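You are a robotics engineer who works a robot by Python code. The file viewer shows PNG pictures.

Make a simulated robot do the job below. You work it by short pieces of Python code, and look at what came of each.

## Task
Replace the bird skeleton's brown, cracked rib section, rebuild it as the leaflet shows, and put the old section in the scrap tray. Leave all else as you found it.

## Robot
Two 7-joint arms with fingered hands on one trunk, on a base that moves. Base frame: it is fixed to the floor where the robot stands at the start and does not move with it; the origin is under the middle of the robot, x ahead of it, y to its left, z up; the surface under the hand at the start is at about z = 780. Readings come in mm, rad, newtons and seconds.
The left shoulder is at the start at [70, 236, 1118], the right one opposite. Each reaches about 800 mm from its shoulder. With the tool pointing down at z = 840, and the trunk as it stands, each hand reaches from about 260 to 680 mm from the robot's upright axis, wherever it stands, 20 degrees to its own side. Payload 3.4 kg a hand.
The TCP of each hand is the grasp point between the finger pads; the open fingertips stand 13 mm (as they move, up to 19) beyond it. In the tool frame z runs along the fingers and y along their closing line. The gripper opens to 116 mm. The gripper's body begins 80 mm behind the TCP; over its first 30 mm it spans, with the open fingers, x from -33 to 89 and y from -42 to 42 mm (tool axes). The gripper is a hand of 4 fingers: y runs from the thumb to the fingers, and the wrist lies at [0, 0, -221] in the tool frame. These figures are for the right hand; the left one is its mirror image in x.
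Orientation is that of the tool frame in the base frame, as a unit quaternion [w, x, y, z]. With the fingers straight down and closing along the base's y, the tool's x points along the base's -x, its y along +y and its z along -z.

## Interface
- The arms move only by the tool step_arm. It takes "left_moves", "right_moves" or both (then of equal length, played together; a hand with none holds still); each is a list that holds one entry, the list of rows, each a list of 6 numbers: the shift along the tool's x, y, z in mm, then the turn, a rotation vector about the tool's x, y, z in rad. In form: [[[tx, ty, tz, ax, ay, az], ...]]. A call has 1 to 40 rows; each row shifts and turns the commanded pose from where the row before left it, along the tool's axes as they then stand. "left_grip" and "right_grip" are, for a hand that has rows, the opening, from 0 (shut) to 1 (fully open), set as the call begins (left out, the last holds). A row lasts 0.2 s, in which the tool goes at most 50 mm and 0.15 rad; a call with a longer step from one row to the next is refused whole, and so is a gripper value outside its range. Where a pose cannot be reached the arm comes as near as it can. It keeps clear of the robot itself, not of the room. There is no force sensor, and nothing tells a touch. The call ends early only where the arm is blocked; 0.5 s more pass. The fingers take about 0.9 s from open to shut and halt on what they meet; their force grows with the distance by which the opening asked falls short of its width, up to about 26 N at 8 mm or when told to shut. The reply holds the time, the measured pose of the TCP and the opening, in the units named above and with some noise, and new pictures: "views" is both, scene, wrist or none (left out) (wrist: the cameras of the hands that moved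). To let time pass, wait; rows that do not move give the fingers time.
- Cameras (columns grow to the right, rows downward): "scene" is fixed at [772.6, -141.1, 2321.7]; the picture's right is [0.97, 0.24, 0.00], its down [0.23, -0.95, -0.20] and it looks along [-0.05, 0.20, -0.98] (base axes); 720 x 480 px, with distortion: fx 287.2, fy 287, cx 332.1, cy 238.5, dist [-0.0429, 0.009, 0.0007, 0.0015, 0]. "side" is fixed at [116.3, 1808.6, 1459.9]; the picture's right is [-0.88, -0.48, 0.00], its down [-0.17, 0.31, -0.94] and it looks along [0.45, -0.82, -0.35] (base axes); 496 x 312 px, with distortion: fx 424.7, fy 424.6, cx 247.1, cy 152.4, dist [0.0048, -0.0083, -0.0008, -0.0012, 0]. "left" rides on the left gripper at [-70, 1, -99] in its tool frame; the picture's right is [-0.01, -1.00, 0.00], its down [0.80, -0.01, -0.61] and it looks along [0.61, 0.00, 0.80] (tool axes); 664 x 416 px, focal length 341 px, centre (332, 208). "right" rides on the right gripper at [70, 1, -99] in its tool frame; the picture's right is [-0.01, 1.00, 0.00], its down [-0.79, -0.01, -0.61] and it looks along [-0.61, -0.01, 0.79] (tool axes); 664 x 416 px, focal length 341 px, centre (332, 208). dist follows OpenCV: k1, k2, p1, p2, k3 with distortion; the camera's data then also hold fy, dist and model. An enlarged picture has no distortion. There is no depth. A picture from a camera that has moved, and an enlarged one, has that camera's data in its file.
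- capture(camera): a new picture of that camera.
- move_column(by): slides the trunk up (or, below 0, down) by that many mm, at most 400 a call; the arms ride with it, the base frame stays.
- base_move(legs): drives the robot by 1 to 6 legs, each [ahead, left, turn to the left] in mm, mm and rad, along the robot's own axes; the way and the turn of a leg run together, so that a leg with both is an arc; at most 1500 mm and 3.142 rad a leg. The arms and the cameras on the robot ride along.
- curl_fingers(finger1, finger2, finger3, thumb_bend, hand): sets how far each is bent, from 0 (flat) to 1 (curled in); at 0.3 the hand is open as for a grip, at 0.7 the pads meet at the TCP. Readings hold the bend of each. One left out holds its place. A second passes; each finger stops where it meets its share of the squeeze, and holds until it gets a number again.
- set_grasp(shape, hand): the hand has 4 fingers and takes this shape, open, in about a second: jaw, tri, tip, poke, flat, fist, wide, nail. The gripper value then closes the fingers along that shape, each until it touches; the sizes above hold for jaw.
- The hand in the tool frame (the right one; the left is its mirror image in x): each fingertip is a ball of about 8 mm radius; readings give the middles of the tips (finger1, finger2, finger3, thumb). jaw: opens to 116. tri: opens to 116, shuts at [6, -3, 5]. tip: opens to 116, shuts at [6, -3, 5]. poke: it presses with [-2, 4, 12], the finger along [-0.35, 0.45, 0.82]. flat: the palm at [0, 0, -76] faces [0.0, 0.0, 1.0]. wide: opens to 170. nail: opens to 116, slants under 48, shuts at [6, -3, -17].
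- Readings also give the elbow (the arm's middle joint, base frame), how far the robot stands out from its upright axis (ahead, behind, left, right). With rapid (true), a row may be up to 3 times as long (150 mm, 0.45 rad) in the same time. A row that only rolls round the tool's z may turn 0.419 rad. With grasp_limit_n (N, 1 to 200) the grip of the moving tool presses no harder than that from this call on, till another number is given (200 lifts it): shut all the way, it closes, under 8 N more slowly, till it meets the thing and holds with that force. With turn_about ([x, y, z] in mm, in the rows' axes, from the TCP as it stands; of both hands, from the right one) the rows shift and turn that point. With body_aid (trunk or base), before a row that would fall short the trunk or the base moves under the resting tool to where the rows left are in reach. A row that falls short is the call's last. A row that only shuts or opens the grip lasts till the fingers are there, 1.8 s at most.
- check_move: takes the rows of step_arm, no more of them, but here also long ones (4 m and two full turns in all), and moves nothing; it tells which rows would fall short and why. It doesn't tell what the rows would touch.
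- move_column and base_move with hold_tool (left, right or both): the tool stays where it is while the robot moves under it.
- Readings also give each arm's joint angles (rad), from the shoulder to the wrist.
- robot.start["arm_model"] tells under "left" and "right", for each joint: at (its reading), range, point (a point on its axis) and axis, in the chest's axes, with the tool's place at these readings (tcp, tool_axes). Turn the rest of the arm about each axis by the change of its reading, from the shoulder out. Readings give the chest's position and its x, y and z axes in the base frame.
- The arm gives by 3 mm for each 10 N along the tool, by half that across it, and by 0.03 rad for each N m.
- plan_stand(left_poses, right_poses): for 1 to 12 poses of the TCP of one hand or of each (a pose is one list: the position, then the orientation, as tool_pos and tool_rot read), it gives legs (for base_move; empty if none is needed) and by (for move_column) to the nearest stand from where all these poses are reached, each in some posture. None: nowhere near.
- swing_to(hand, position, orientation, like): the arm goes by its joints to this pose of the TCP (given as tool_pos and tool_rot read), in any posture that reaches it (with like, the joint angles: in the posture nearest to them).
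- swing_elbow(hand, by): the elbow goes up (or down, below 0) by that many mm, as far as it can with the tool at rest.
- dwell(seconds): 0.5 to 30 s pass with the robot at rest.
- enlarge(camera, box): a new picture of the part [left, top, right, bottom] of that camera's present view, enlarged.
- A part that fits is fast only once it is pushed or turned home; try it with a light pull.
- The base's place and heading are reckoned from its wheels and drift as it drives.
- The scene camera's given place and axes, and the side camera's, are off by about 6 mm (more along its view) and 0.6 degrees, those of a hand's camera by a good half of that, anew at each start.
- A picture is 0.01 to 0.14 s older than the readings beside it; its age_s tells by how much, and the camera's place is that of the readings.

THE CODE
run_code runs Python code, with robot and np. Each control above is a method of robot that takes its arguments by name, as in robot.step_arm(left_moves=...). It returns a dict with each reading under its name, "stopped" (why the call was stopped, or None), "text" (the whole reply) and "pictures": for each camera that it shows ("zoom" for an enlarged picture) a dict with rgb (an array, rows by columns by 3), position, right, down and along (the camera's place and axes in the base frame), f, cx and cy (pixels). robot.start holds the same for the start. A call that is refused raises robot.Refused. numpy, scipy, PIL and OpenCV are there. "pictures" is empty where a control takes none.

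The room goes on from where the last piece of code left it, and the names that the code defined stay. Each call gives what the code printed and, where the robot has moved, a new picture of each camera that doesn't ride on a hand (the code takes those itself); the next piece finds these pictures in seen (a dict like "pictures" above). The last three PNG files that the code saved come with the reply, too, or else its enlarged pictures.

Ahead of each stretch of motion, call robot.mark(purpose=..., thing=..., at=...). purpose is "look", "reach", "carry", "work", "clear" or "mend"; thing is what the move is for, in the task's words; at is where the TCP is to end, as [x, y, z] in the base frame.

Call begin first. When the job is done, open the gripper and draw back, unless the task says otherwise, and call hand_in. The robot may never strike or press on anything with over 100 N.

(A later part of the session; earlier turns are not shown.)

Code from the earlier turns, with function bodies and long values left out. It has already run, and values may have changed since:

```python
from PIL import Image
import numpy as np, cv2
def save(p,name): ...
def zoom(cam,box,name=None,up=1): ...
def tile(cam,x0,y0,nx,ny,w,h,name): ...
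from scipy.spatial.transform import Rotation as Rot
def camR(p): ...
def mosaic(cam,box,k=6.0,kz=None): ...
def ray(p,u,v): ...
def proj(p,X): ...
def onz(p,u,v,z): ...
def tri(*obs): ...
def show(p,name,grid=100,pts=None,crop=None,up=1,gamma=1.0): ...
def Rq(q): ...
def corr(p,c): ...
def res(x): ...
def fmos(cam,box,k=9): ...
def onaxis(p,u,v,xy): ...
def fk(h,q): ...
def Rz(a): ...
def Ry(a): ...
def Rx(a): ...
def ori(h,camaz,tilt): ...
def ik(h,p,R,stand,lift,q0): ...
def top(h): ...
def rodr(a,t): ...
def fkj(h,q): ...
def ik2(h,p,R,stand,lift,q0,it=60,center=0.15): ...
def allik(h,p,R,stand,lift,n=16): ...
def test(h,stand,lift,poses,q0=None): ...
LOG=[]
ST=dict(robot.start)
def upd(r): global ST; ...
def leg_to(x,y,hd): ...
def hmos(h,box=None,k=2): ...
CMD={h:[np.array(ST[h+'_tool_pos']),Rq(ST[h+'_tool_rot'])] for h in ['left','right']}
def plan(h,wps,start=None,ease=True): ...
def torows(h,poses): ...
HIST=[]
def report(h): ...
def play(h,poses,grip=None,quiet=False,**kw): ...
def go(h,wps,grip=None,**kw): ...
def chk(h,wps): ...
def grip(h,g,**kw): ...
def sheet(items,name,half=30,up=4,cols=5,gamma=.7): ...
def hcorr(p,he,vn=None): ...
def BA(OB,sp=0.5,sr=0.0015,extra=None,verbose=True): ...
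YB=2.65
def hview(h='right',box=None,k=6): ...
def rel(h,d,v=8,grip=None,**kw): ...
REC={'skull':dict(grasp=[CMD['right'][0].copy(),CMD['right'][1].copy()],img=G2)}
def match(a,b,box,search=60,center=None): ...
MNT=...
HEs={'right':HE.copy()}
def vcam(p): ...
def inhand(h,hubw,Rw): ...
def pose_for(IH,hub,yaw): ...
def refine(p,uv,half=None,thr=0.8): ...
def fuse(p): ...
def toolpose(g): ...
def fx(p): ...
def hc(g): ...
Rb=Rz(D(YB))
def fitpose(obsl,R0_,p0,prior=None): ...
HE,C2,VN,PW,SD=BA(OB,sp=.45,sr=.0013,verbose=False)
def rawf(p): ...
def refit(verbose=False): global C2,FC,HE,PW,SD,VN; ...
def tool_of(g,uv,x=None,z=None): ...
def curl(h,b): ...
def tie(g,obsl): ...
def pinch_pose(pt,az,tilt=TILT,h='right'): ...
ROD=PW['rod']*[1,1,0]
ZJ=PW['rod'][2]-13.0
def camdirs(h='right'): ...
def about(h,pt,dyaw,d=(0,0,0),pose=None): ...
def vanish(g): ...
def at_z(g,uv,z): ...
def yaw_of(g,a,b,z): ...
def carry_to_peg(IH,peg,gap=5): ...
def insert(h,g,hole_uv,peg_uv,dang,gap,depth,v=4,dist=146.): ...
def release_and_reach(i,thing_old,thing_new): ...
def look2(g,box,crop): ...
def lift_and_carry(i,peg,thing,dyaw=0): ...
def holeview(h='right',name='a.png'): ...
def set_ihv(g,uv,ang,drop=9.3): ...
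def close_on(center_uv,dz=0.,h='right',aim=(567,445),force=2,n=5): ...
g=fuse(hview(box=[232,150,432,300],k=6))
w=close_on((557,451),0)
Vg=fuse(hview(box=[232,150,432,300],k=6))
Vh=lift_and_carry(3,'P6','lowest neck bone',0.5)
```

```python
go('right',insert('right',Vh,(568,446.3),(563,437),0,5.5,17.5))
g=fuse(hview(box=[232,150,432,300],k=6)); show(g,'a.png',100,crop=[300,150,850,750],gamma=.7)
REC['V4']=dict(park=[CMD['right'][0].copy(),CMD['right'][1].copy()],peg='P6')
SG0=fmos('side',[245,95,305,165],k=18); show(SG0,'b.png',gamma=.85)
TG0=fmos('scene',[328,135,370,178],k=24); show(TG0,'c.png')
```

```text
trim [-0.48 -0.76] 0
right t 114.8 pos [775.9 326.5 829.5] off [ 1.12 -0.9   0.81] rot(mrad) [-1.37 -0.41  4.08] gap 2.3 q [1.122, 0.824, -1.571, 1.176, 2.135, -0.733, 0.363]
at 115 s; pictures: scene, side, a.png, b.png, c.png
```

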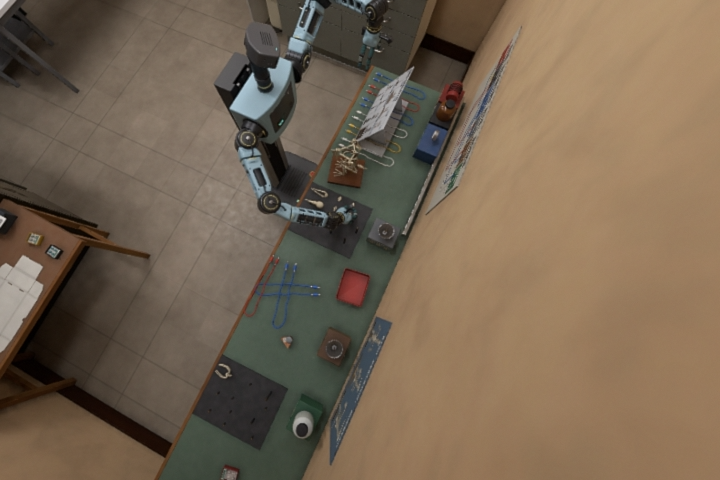

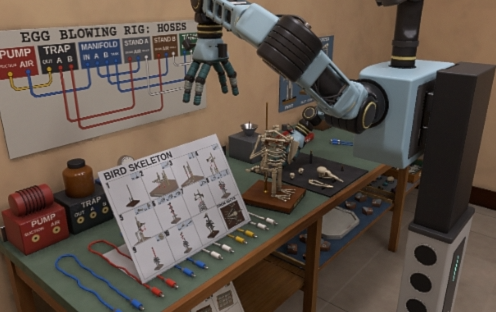

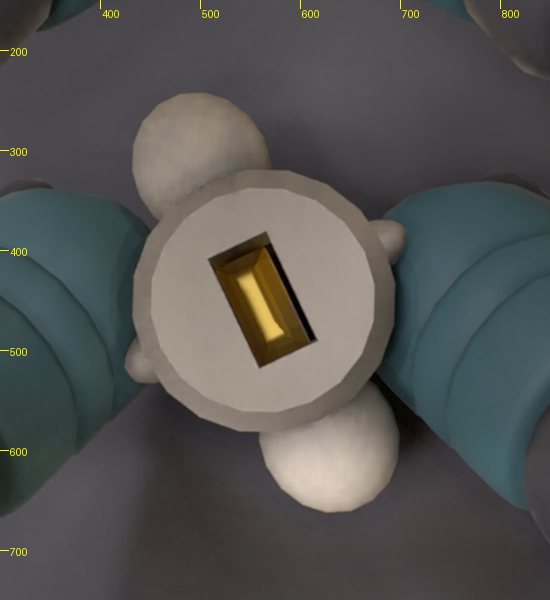

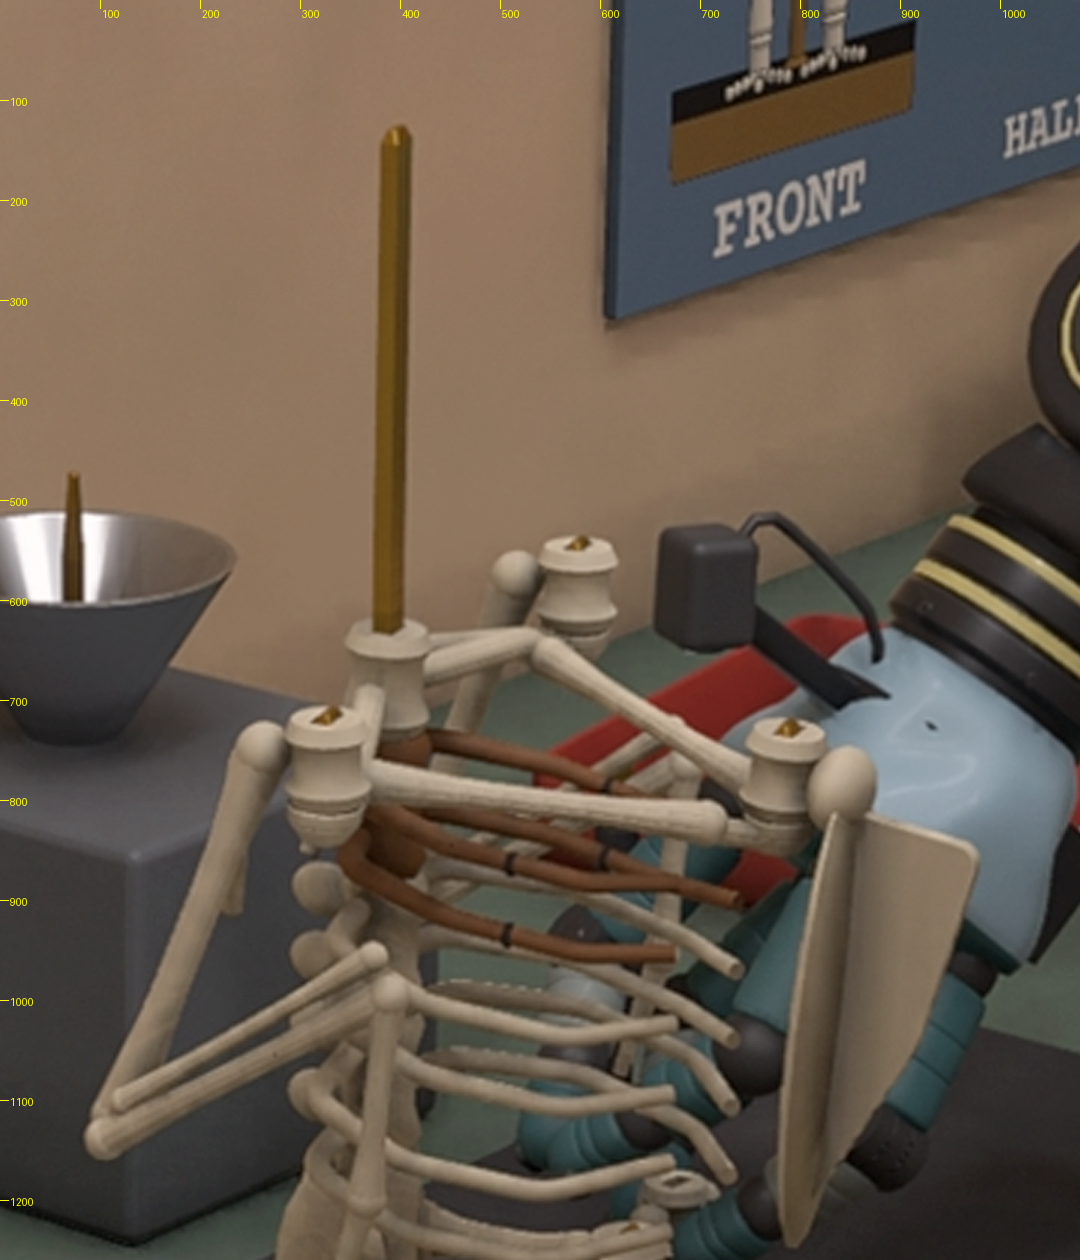

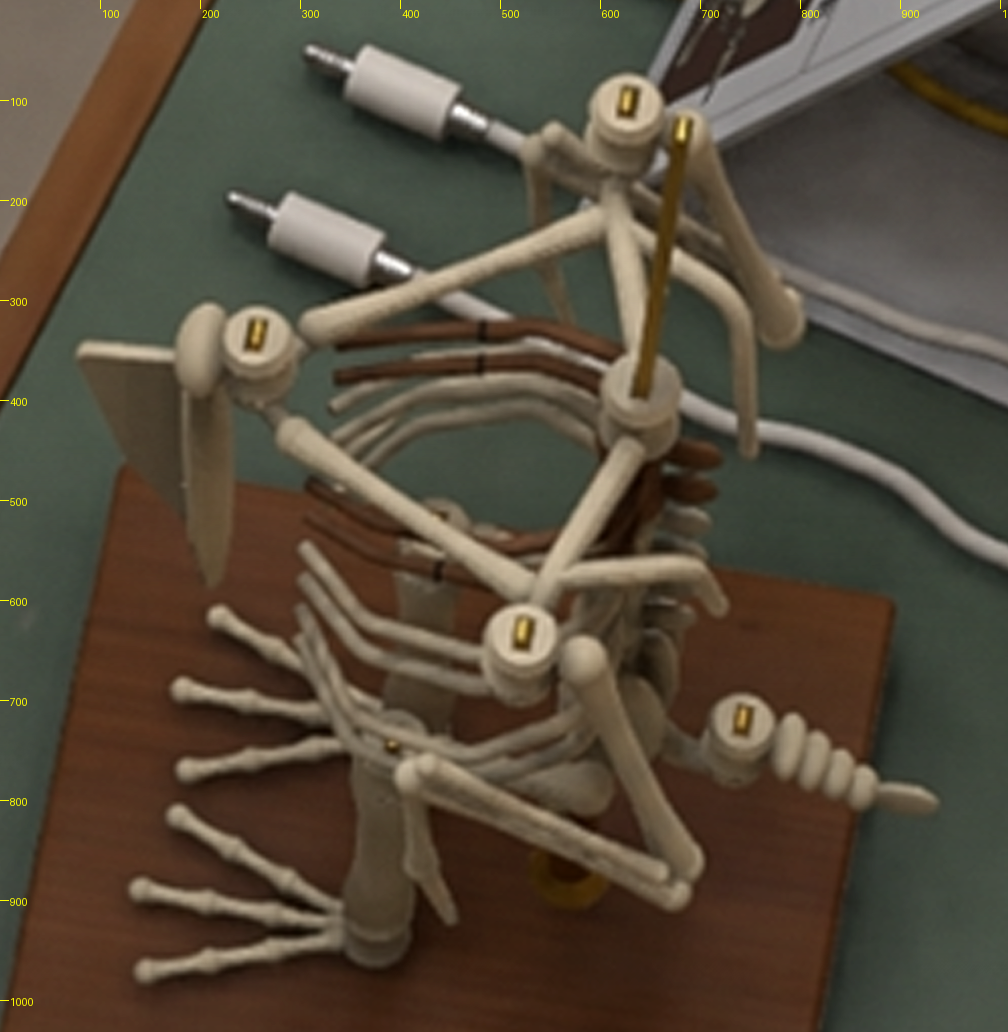

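```python
sg=fx(SG0)
print('tip',onaxis(sg,397,129,ROD[:2])[2]-PW['rod'][2],'girdle top',onaxis(sg,388,629,ROD[:2])[2],'bottom',onaxis(sg,386,727,ROD[:2])[2],'ribbot',onaxis(sg,383,880,ROD[:2])[2],ZJ)
Ls=[s for s in LOG[2:]]
pl=np.array([s['left_tool_pos'] for s in Ls]); print(pl.mean(0),pl.std(0),pl[-1],ST['left_joint angles'],ST['chest position'])
CMD['left']=[pl.mean(0),Rot.from_matrix([Rq(s['left_tool_rot']) for s in Ls]).mean().as_matrix()]
ZG=1022.3
pg,Rg=pinch_pose(ROD+[0,0,1168],YB-90,h='left')
wl=[(pg+[0,0,12],Rg,36,20),(pg,Rg,20)]
ps=plan('left',wl+[(pg-[0,0,1168-ZG],Rg,30)]); print(len(ps)); print(robot.check_move(left_moves=[torows('left',ps)])['text'])
stand=ST['robot x, y, heading']; lift=ST['chest position'][2]-1119.2
q=np.array(ST['left_joint angles'])
for P_,R_ in ps[::3]:
    q,e,m,el=ik2('left',P_,R_,stand,lift,q,it=12); print(q,round(e,1),round(m,2),el.round())
```

```text
tip 0.25494962045081593 girdle top 1033.1130708155538 bottom 1013.7701953597724 ribbot 983.2075237617922 1115.8043407199586
[ 692.42  952.64 1233.93] [0.46 0.69 0.78] [ 691.5  951.2 1234.4] [0.087, 2.133, 0.311, 1.777, -0.922, 1.798, -1.222] [252.0, 653.6, 1216.3]
19
every row is in reach
left fingertips at the last pose, as now bent (base frame): [[788.0, 547.0, 1048.0], [786.0, 576.0, 1023.0], [655.0, 570.0, 1023.0], [656.0, 541.0, 1048.0]]
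[ 0.06  2.15  0.32  1.78 -0.9   1.75 -1.25] 0.0 0.26 [ 431. 1086. 1376.]
[-0.08  2.15  0.51  1.9  -0.83  1.52 -1.35] 0.0 0.41 [ 450. 1078. 1377.]
[-0.31  2.22  0.73  1.94 -0.77  1.24 -1.54] 0.0 0.35 [ 483. 1056. 1383.]
[-0.58  2.35  0.93  1.89 -0.71  0.98 -1.81] 0.0 0.21 [ 530. 1017. 1383.]
[-0.81  2.49  1.07  1.78 -0.67  0.83 -2.08] 0.0 0.08 [ 572.  975. 1367.]
[-0.93  2.48  0.98  1.87 -0.78  0.63 -2.09] 0.0 0.08 [ 588.  974. 1342.]
[-1.05  2.5   0.92  1.89 -0.88  0.5  -2.1 ] 0.0 0.06 [ 603.  967. 1319.]
at 115 s; pictures: scene, side
```

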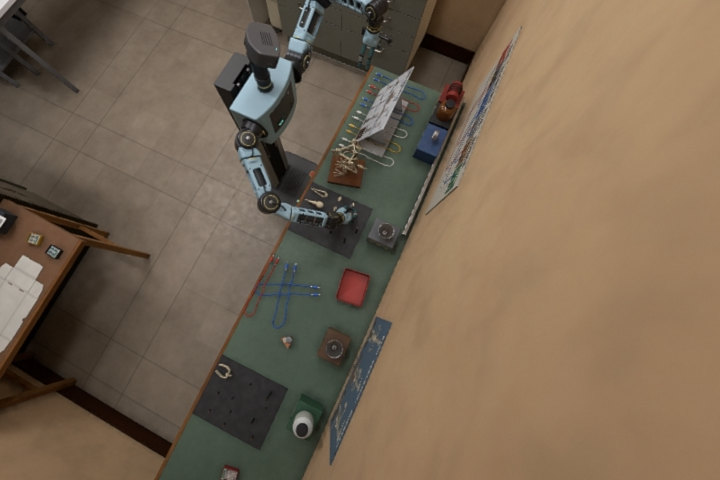

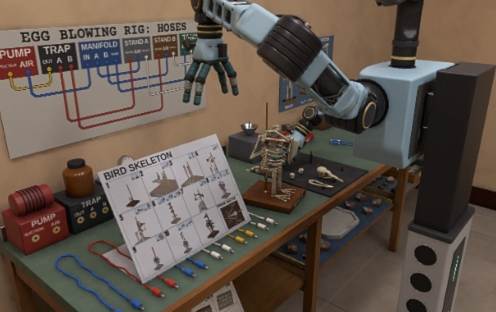

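```python
def play2(pl,pr,gl=None,gr=None,**kw):
    n=max(len(pl),len(pr)); pl=pl+[pl[-1]]*(n-len(pl)); pr=pr+[pr[-1]]*(n-len(pr)); assert n<=40
    a=dict(left_moves=[torows('left',pl)],right_moves=[torows('right',pr)])
    if gl is not None: a['left_grip']=gl
    if gr is not None: a['right_grip']=gr
    r=upd(robot.step_arm(**a,**kw)); CMD['left']=[pl[-1][0].copy(),pl[-1][1].copy()]; CMD['right']=[pr[-1][0].copy(),pr[-1][1].copy()]
    if r['stopped']: print(r['text']); raise RuntimeError('stopped')
    report('left'); report('right')
RRIB=ori('right',YB+180,-18)
wait_r=ROD+Rb@[-35,-215,1200]; c=CMD['right'][0]
wr=[(c+[0,0,45],None,20,20),(wait_r,RRIB,36)]
print(robot.check_move(right_moves=[torows('right',plan('right',wr))])['text'])
robot.mark(purpose='clear',thing='lowest neck bone',at=list(c+[0,0,45]))
grip('right',0.32,quiet=True)
robot.mark(purpose='reach',thing='shoulder piece',at=list(pg-[0,0,145]))
play2(plan('left',wl),plan('right',wr),gl=0.33,gr=0.64)
L0=hview('left',box=[232,100,432,330],k=6); show(L0,'a.png')
print(ST['chest position'],ST['left_elbow'])
```

```text
every row is in reach
right fingertips at the last pose, as now bent (base frame): [[681.0, 364.0, 1191.0], [717.0, 372.0, 1201.0], [718.0, 344.0, 1201.0], [682.0, 351.0, 1191.0]]
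left t 121.6 pos [ 722.6  563.  1184.4] off [-0.09  0.22  0.22] rot(mrad) [-0.86  5.6   1.46] gap 38.8 q [-0.761, 2.492, 1.018, 1.806, -0.627, 0.798, -2.096]
right t 121.6 pos [ 698.1  357.4 1199.6] off [ 0.95 -0.12 -0.4 ] rot(mrad) [-1.28  0.61  0.15] gap 74.5 q [1.974, 0.88, -1.459, 1.768, 1.719, -1.679, -0.913]
[252.5, 653.0, 1216.9] [566.5, 975.2, 1374.5]
at 122 s; pictures: scene, side, a.png
```

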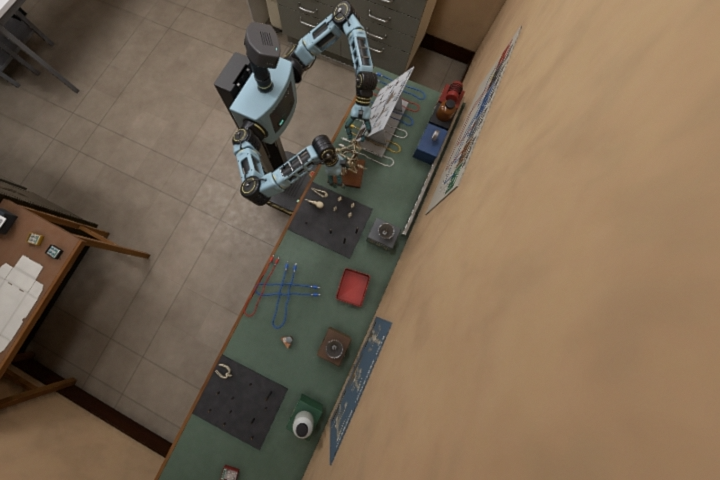

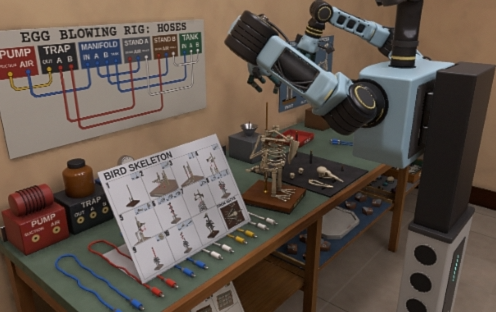

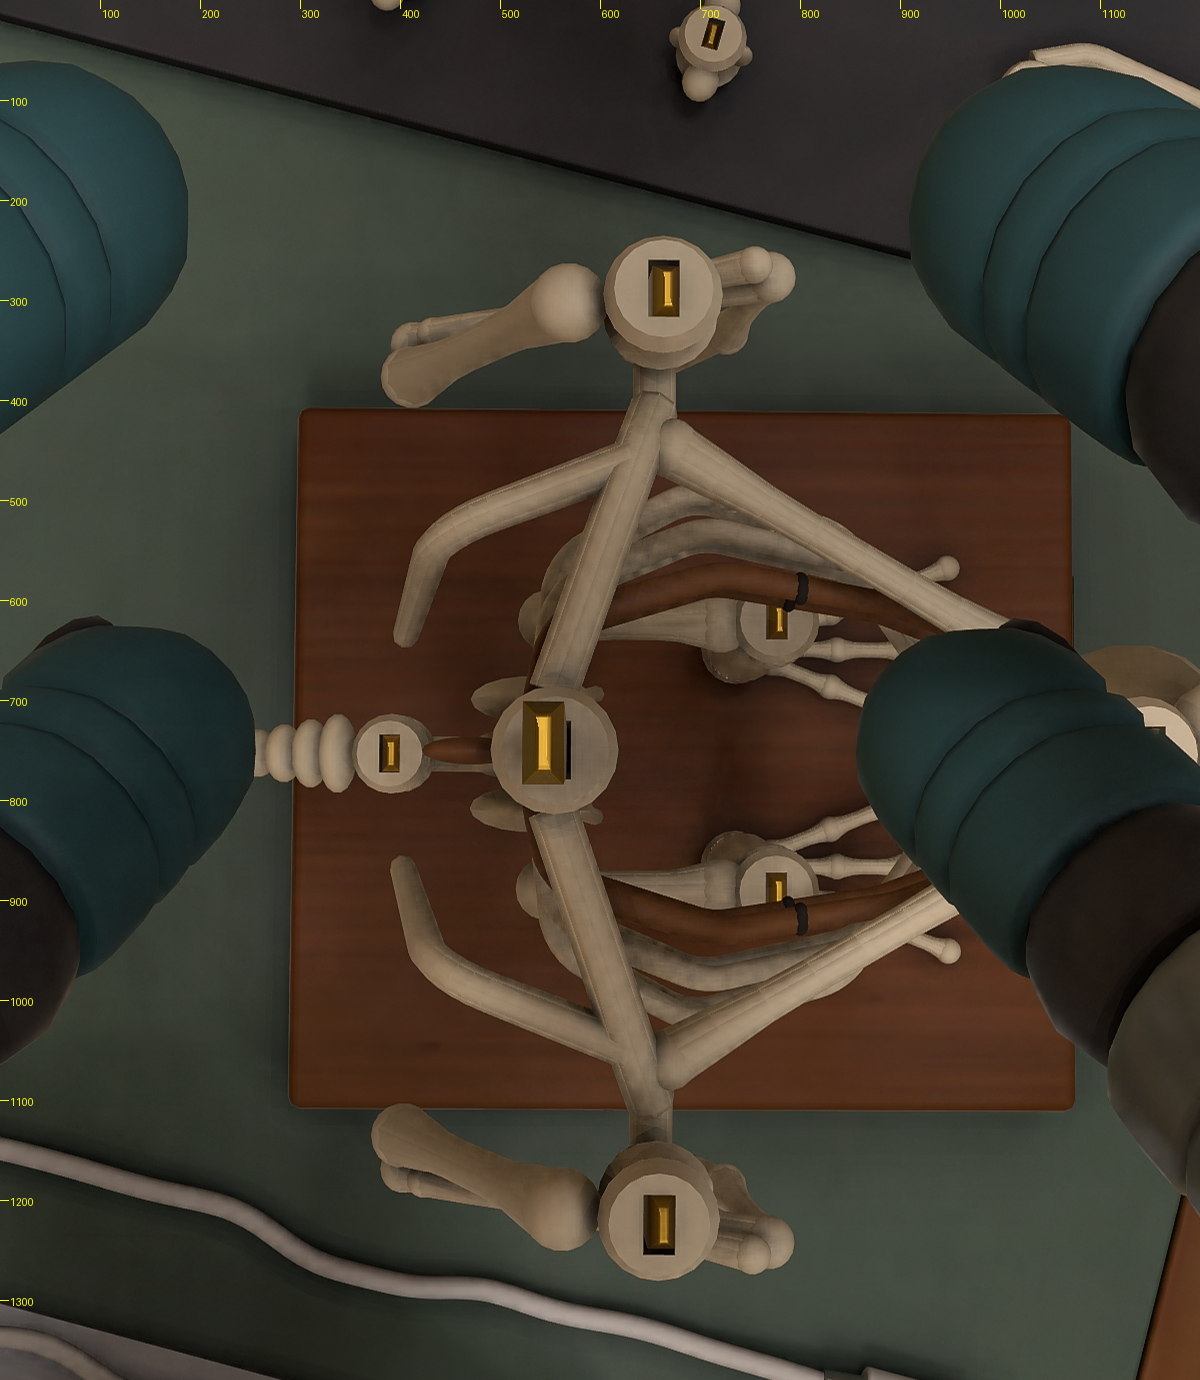

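```python
Hl=[x for x in HIST if x['h']=='left']
MNT['left']=[np.array([-70.3,0.9,-98.6]),Hl[-1]['R'].T@Hl[-1]['camR']]; HEs['left']=np.zeros(6); print(Hl[-1]['R'].T@(Hl[-1]['camp']-Hl[-1]['p']))
def hc(g): return hcorr(fuse(g),HEs[g['cam']],VN.get(g['t']) if g['cam']=='right' else None)
def toolpose(g):
    vn=VN.get(g['t'],np.zeros(6)) if g['cam']=='right' else np.zeros(6); fuse(g); return g['fp']+vn[:3],Rot.from_rotvec(vn[3:]).as_matrix()@g['fR']
r_,d_=camdirs('left'); ZG=1023.5
c=CMD['left'][0]-1.3*r_-0.5*d_
go('left',[(c-[0,0,20],None,20,10),(c-[0,0,1168-ZG],None,24)])
L1=hview('left',box=[170,30,494,416],k=4); show(L1,'a.png',up=.85)
SL1=fmos('side',[240,80,310,150],k=14); tp=np.array(ST['left_tool_pos']); T_=tp+np.array(ST['left_fingertips'])@Rq(ST['left_tool_rot']).T
show(SL1,'b.png',gamma=.8,pts=proj(SL1,T_)); print((T_-ROD)@Rb)
```

```text
[-69.46  -0.45 -97.36]
left t 123.8 pos [ 721.2  559.5 1039.3] off [-2.81 -2.85 -0.38] rot(mrad) [-0.86  5.6   1.46] gap 38.8 q [-0.979, 2.538, 0.853, 1.911, -0.782, 0.45, -2.149]
[[  25.44  -31.65 1048.14]
 [  25.65   -3.44 1022.66]
 [ -29.74   -2.6  1024.03]
 [ -28.86  -31.73 1048.58]]
at 124 s; pictures: scene, side, a.png, b.png
```

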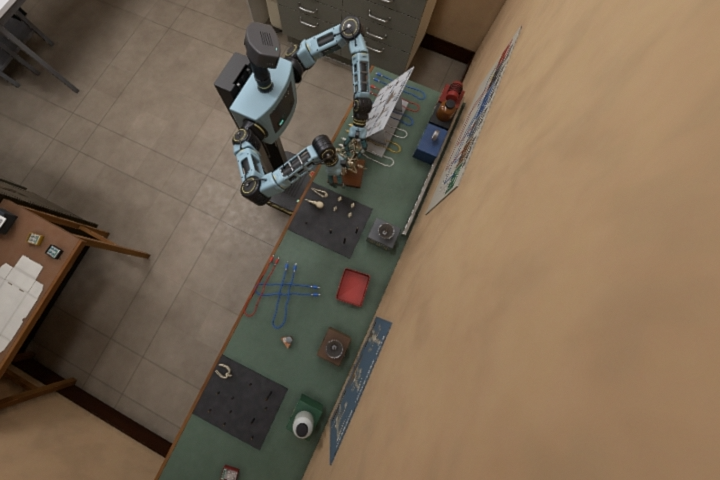

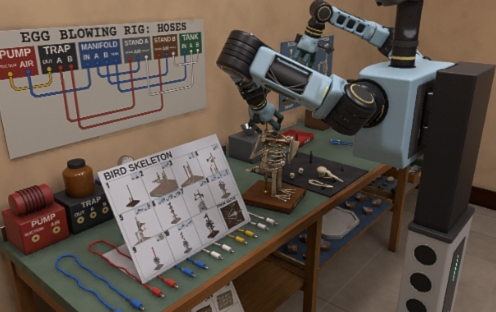

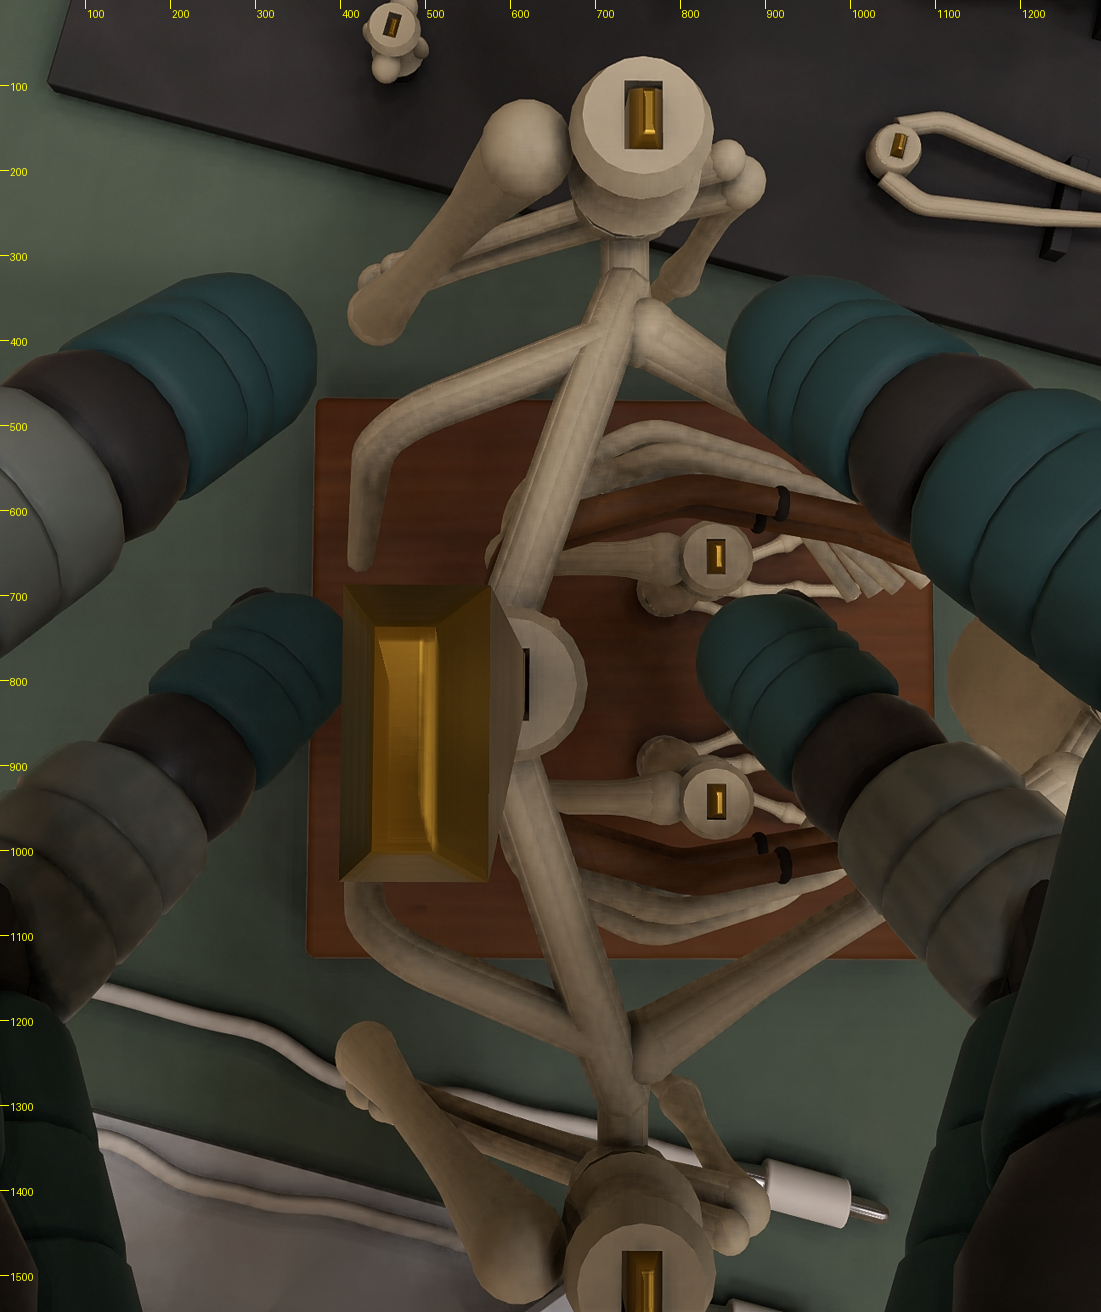

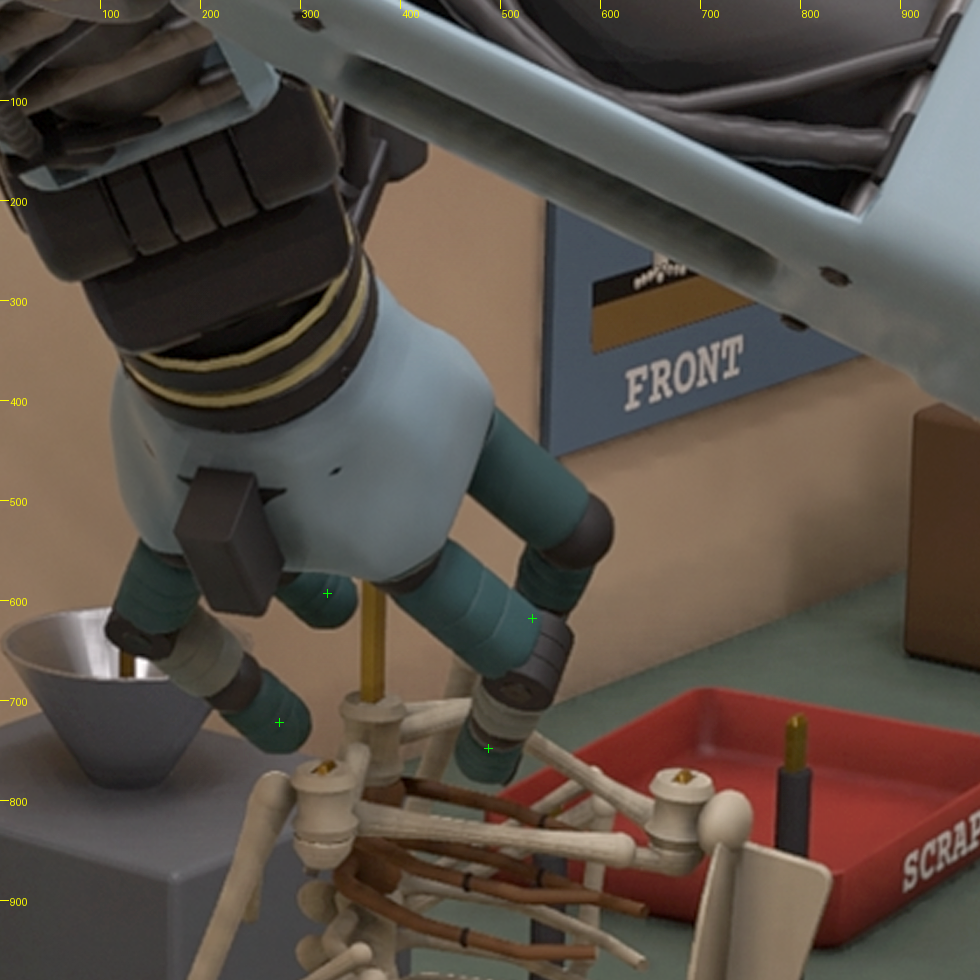

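```python
r_,d_=camdirs('left'); rel('left',-1.7*r_+2.7*d_,v=3)
L2=hview('left',box=[170,30,494,416],k=4); show(L2,'a.png',50,crop=[250,560,1000,1060],up=1.6)
print(match(L1,L2,[680,60,840,220],60),match(L1,L2,[800,600,890,700],40))
print(robot.check_move(left_moves=[[[0,0,0,0,0,0]]])['text'])
```

```text
left t 124.5 pos [ 722.5  562.8 1038.8] off [-3.06 -2.34 -0.88] rot(mrad) [-0.38  6.1   2.75] gap 38.8 q [-0.981, 2.527, 0.853, 1.911, -0.782, 0.457, -2.155]
(array([ 17.23, -28.86]), 0.98) (array([  8.27, -14.9 ]), 0.92)
every row is in reach
left fingertips at the last pose, as now bent (base frame): [[752.0, 547.0, 1049.0], [750.0, 576.0, 1025.0], [696.0, 574.0, 1025.0], [698.0, 545.0, 1050.0]]
at 125 s; pictures: scene, side, a.png
```

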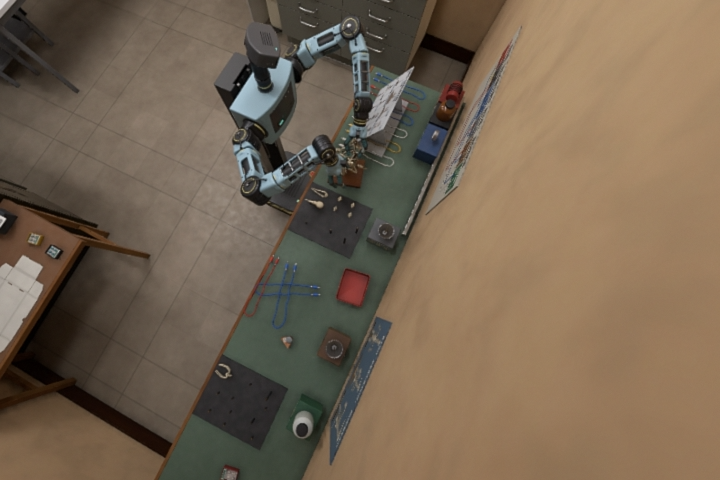

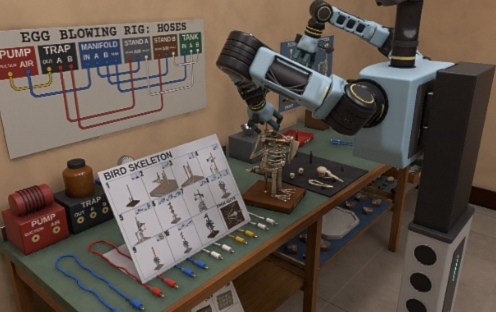

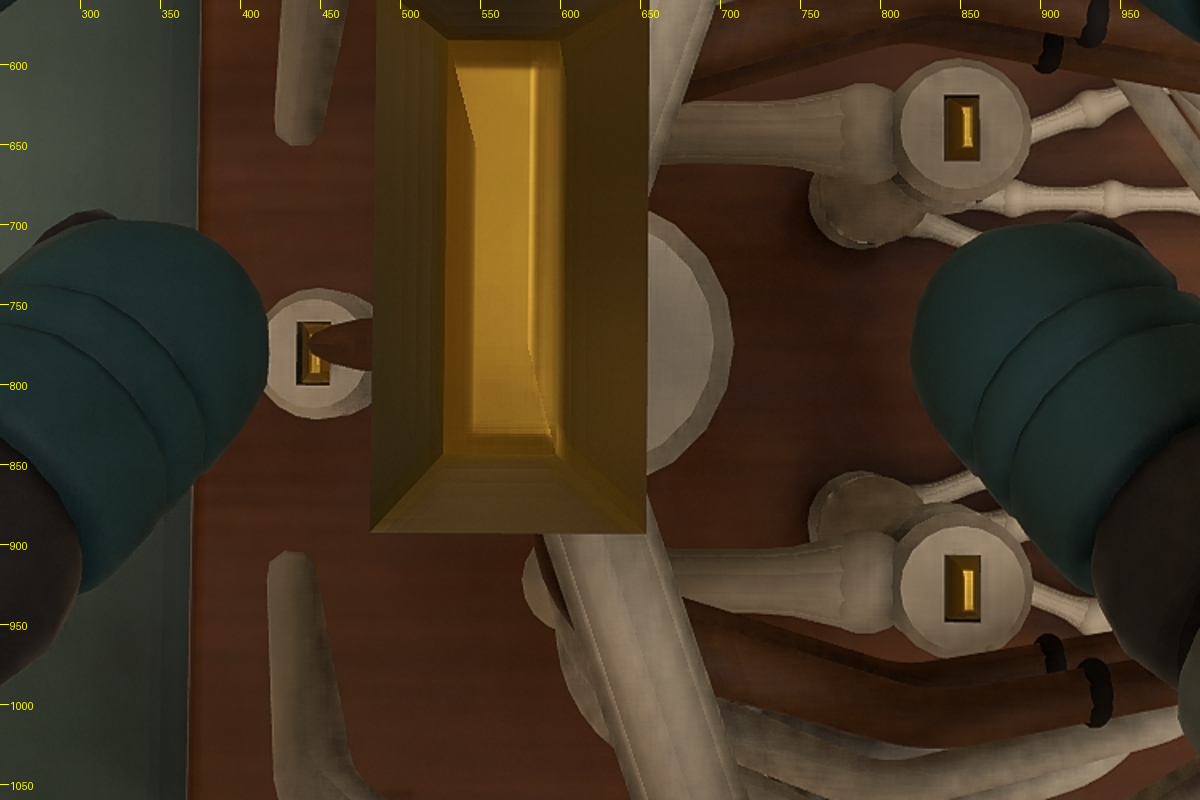

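```python
r_,d_=camdirs('left'); c=CMD['left'][0]-0.25*d_+[0,0,0.5]
play('left',[(c,CMD['left'][1])]*3,grip=0,grasp_limit_n=10); print(ST['left_fingertips'])
L3=hview('left',box=[170,30,494,416],k=4); SL3=fmos('side',[240,100,310,170],k=14)
robot.mark(purpose='work',thing='shoulder piece',at=list(c+[0,0,140]))
rel('left',[0.25,0.25,14],v=3); print(ST['left_fingertips'])
L4=hview('left',box=[170,30,494,416],k=4); SL4=fmos('side',[240,100,310,170],k=14)
FE={'wingR':[690,40,860,190],'elbowR':[410,270,500,390],'elbowL':[400,1190,490,1290],'wingL':[690,1400,850,1530],'scap':[410,560,460,660],'hub':[655,700,720,850]}
def cmpL(a,b):
    print({k:(list(match(a,b,v,40)[0].round(1)),match(a,b,v,40)[1]) for k,v in FE.items()})
cmpL(L3,L4)
Image.fromarray(np.hstack([L3['rgb'],L4['rgb']])).resize((1555,926)).save('a.png')
Image.fromarray(np.hstack([SL3['rgb'][200:,100:880],SL4['rgb'][200:,100:880]])).save('b.png')
```

```text
left t 126.9 pos [ 722.5  562.7 1039.5] off [-3.08 -2.19 -0.68] rot(mrad) [-0.86  5.6   1.46] gap 1.6 q [-0.979, 2.525, 0.853, 1.909, -0.782, 0.461, -2.157]
[[-18.6, 6.1, 4.9], [18.4, 14.0, 4.1], [19.1, -14.2, 4.3], [-18.7, -4.6, 3.9]]
left t 128.5 pos [ 722.7  563.6 1054.2] off [-3.13 -1.54  0.02] rot(mrad) [-0.38  6.1   2.75] gap 1.9 q [-0.956, 2.513, 0.871, 1.906, -0.764, 0.497, -2.154]
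[[-18.6, 6.1, 4.9], [18.4, 14.0, 4.1], [19.1, -14.2, 4.3], [-18.7, -4.6, 3.9]]
{'wingR': ([np.float64(3.1), np.float64(-0.3)], 0.99), 'elbowR': ([np.float64(2.0), np.float64(0.7)], 0.96), 'elbowL': ([np.float64(-6.2), np.float64(-24.9)], 0.67), 'wingL': ([np.float64(4.5), np.float64(-2.6)], 0.83), 'scap': ([np.float64(2.0), np.float64(-0.3)], 0.97), 'hub': ([np.float64(3.0), np.float64(-2.7)], 0.83)}
at 128 s; pictures: scene, side, a.png, b.png
```

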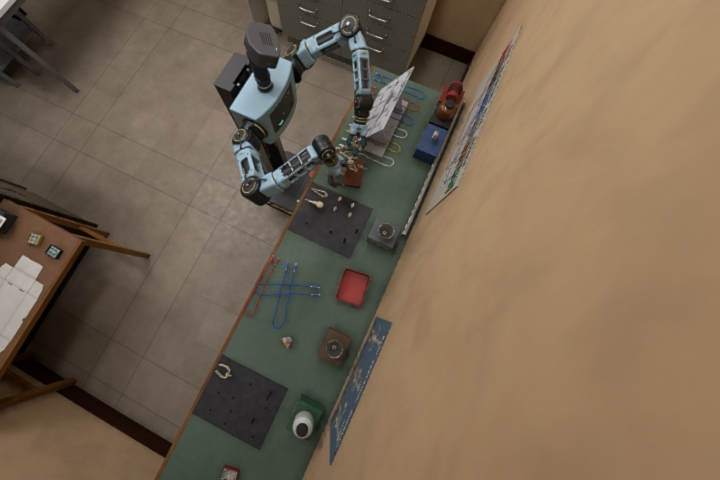

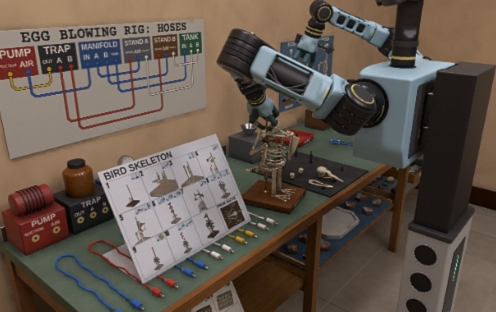

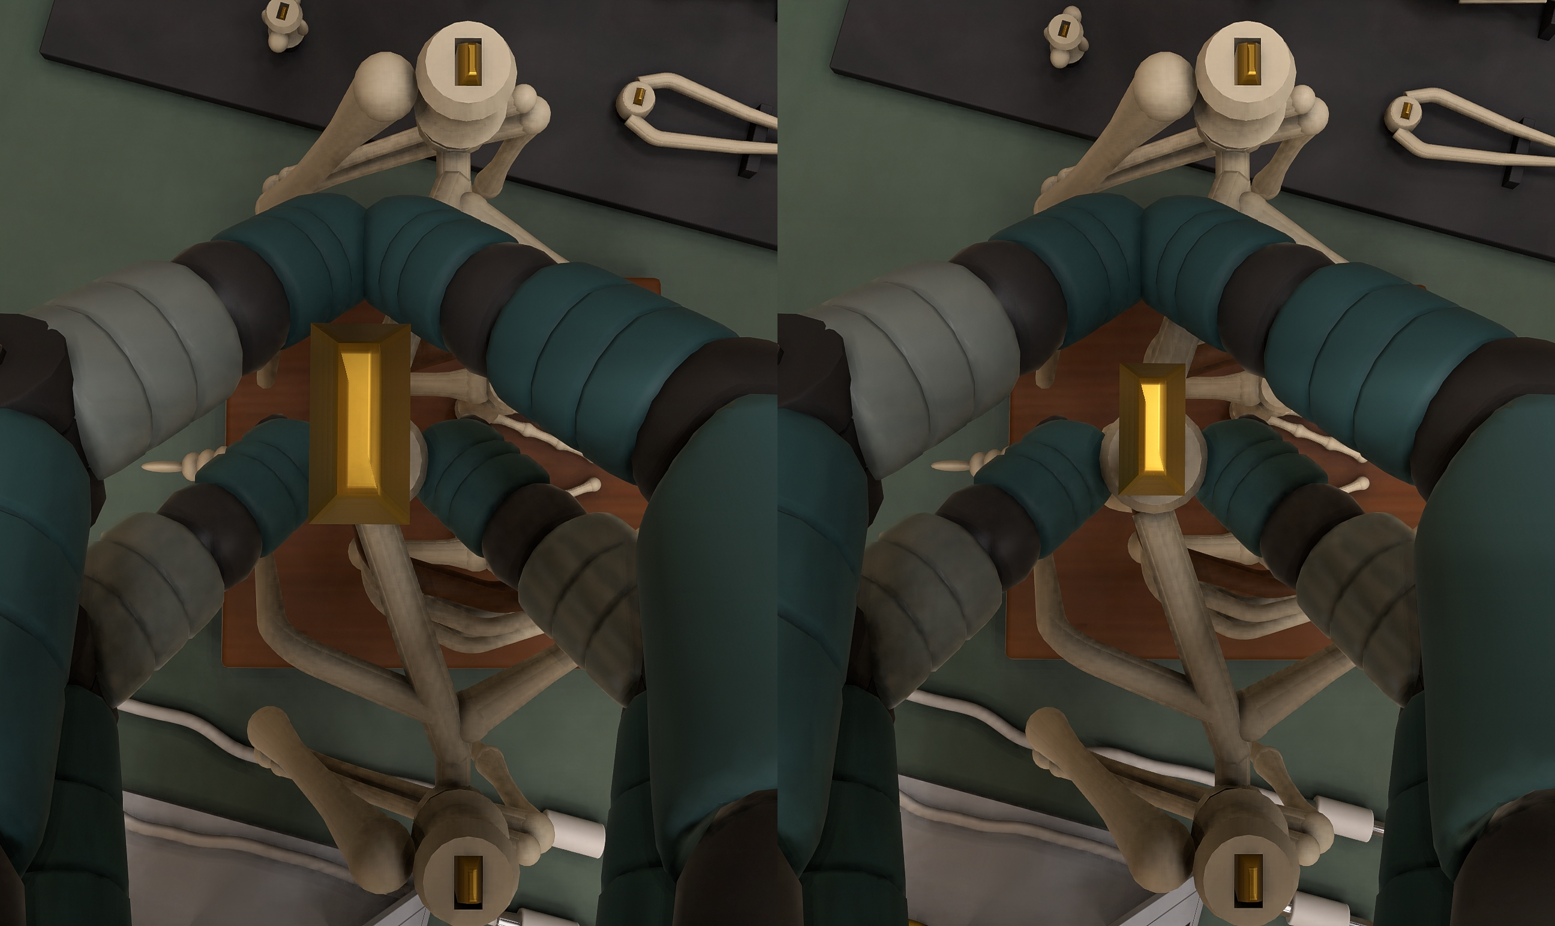

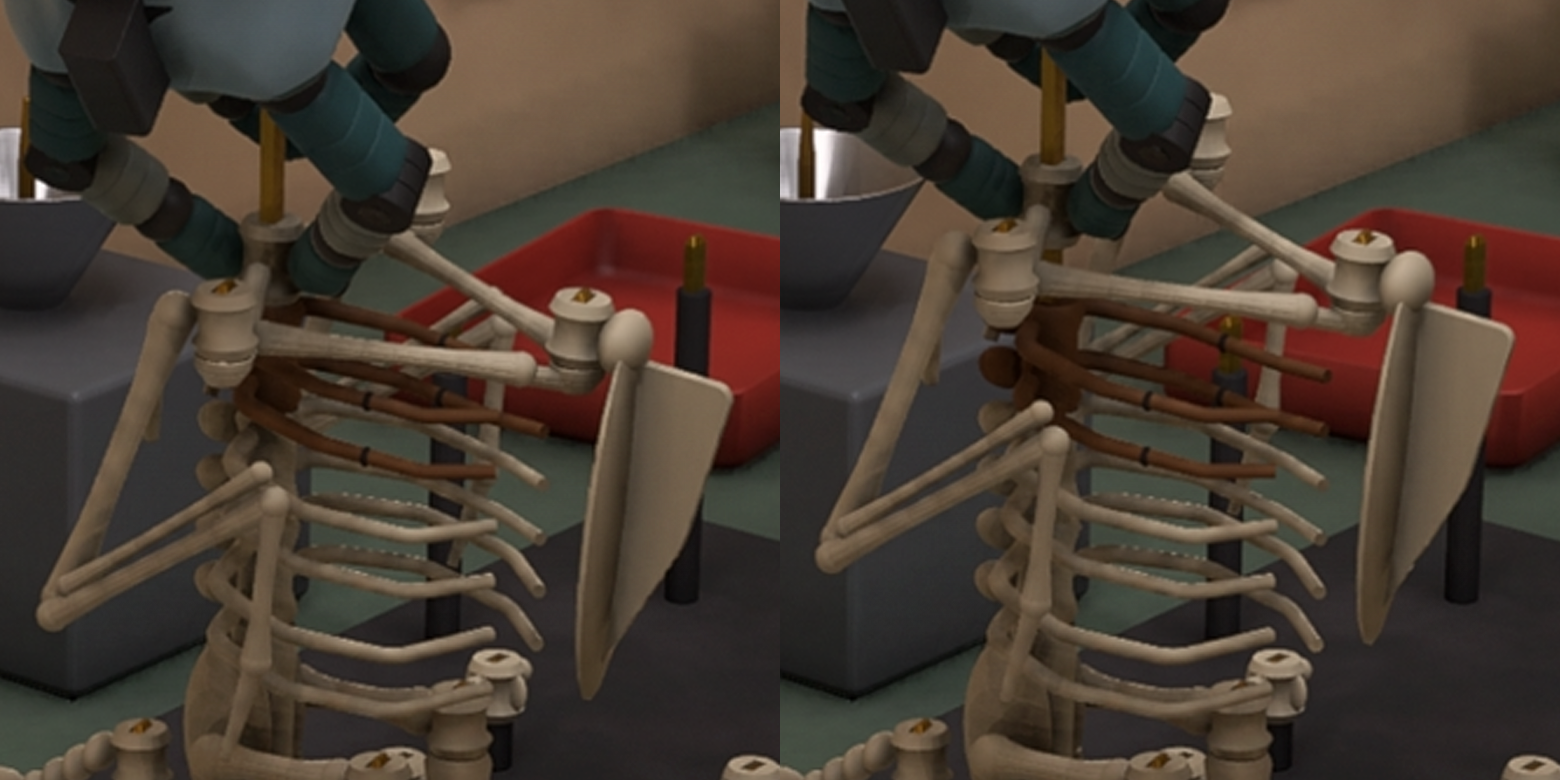

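```python
upd(robot.dwell(seconds=5))
L5=hview('left',box=[170,30,494,416],k=4); SL5=fmos('side',[240,100,310,170],k=14)
FE={'wingR':[730,50,830,160],'humR':[600,90,690,170],'wristR':[850,135,910,200],'elbowL':[425,1190,480,1250],'wingL':[740,1410,820,1525],'scapL':[425,1000,480,1080],'hubF':[640,790,720,860]}
def cmpL(a,b):
    print({k:(*[float(x) for x in match(a,b,v,40)[0].round(1)],match(a,b,v,40)[1]) for k,v in FE.items()})
cmpL(L3,L4); cmpL(L4,L5)
for nm,b in [('stern',[640,420,840,620]),('sterntip',[660,760,720,850]),('wing',[285,410,365,520]),('elbow',[130,700,200,780]),('stand',[420,690,640,860])]: print(nm,match(SL4,SL5,b,15))
```

```text
{'wingR': (3.1, -0.5, 0.98), 'humR': (3.4, 0.1, 0.99), 'wristR': (1.9, 1.8, 0.99), 'elbowL': (1.1, 0.9, 0.99), 'wingL': (4.5, -2.6, 0.96), 'scapL': (3.0, -1.9, 0.96), 'hubF': (1.8, -1.0, 0.73)}
{'wingR': (4.8, -2.4, 0.98), 'humR': (4.5, -2.7, 0.99), 'wristR': (4.0, -1.2, 0.99), 'elbowL': (-0.2, -2.8, 0.98), 'wingL': (-0.9, -3.5, 0.98), 'scapL': (0.9, -3.7, 0.98), 'hubF': (4.9, -7.1, 0.94)}
stern (array([-0.44,  0.06]), 1.0)
sterntip (array([-0.36, -0.38]), 0.97)
wing (array([-0.47, -0.66]), 0.99)
elbow (array([-1.05, -0.27]), 0.99)
stand (array([-0.04, -0.01]), 1.0)
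at 133 s; pictures: scene, side, 925_zoom.png, 926_zoom.png, 927_zoom.png
```

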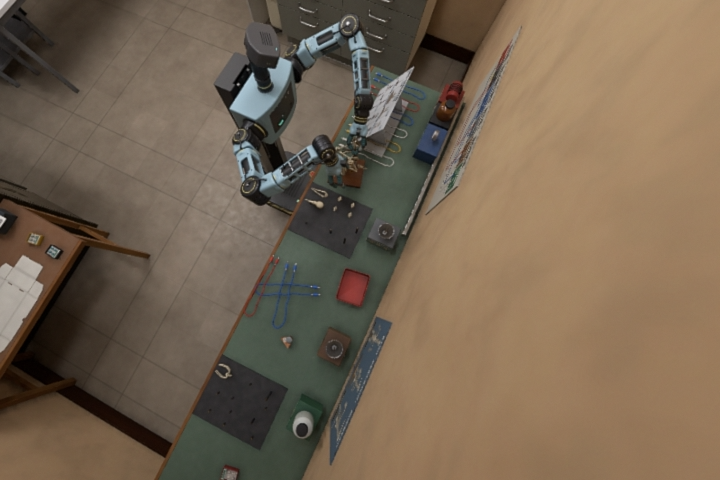

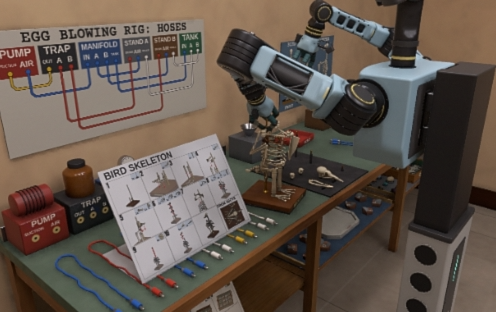

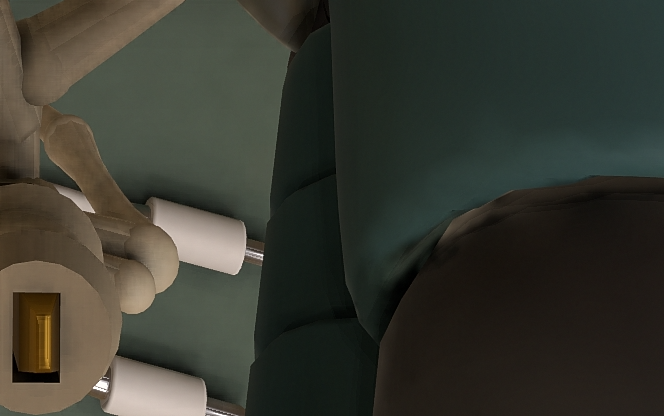

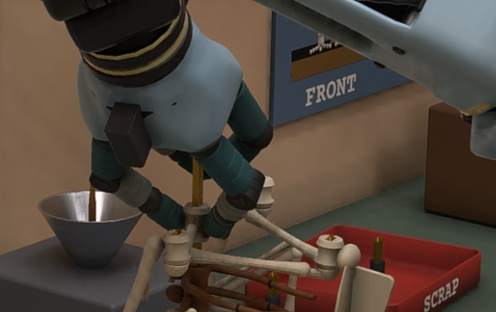

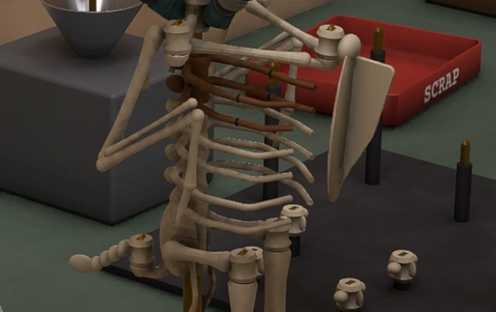

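```python
REC['girdle']=dict(seat=[c.copy(),CMD['left'][1].copy()],img=L3,img2=L5)
r_,d_=camdirs('left'); ff=(1.7*r_-2.7*d_)/145
c1=CMD['left'][0]+np.array([0,0,84])+ff*84
go('left',[(c1,None,10)]); print(ST['left_fingertips'])
L6=hview('left',box=[170,30,494,416],k=4); SL6=fmos('side',[240,100,310,170],k=14); cmpL(L5,L6)
print('stand',match(SL5,SL6,[420,690,640,860],15),match(SL5,SL6,[440,560,660,690],15))
show(L6,'a.png',50,crop=[420,600,820,950],up=2.5)
show(fmos('side',[230,60,320,160],k=10),'b.png',gamma=.8)
```

```text
left t 135.7 pos [ 723.1  562.7 1138.6] off [-1.83 -0.82  0.42] rot(mrad) [-0.38  6.1   2.75] gap 1.9 q [-0.819, 2.491, 0.963, 1.861, -0.677, 0.689, -2.114]
[[-18.6, 6.1, 4.9], [19.3, 11.9, 3.8], [19.1, -14.2, 4.3], [-18.7, -4.6, 3.9]]
{'wingR': (-2.7, -0.1, 0.98), 'humR': (-3.2, -1.2, 1.0), 'wristR': (-4.2, -1.1, 0.96), 'elbowL': (-6.3, -3.8, 0.97), 'wingL': (-2.6, -3.7, 0.97), 'scapL': (-3.9, -2.2, 0.96), 'hubF': (3.8, -15.7, 0.73)}
stand (array([-0.04,  0.01]), 0.99) (array([0.11, 0.02]), 0.88)
at 136 s; pictures: scene, side, a.png, b.png
```

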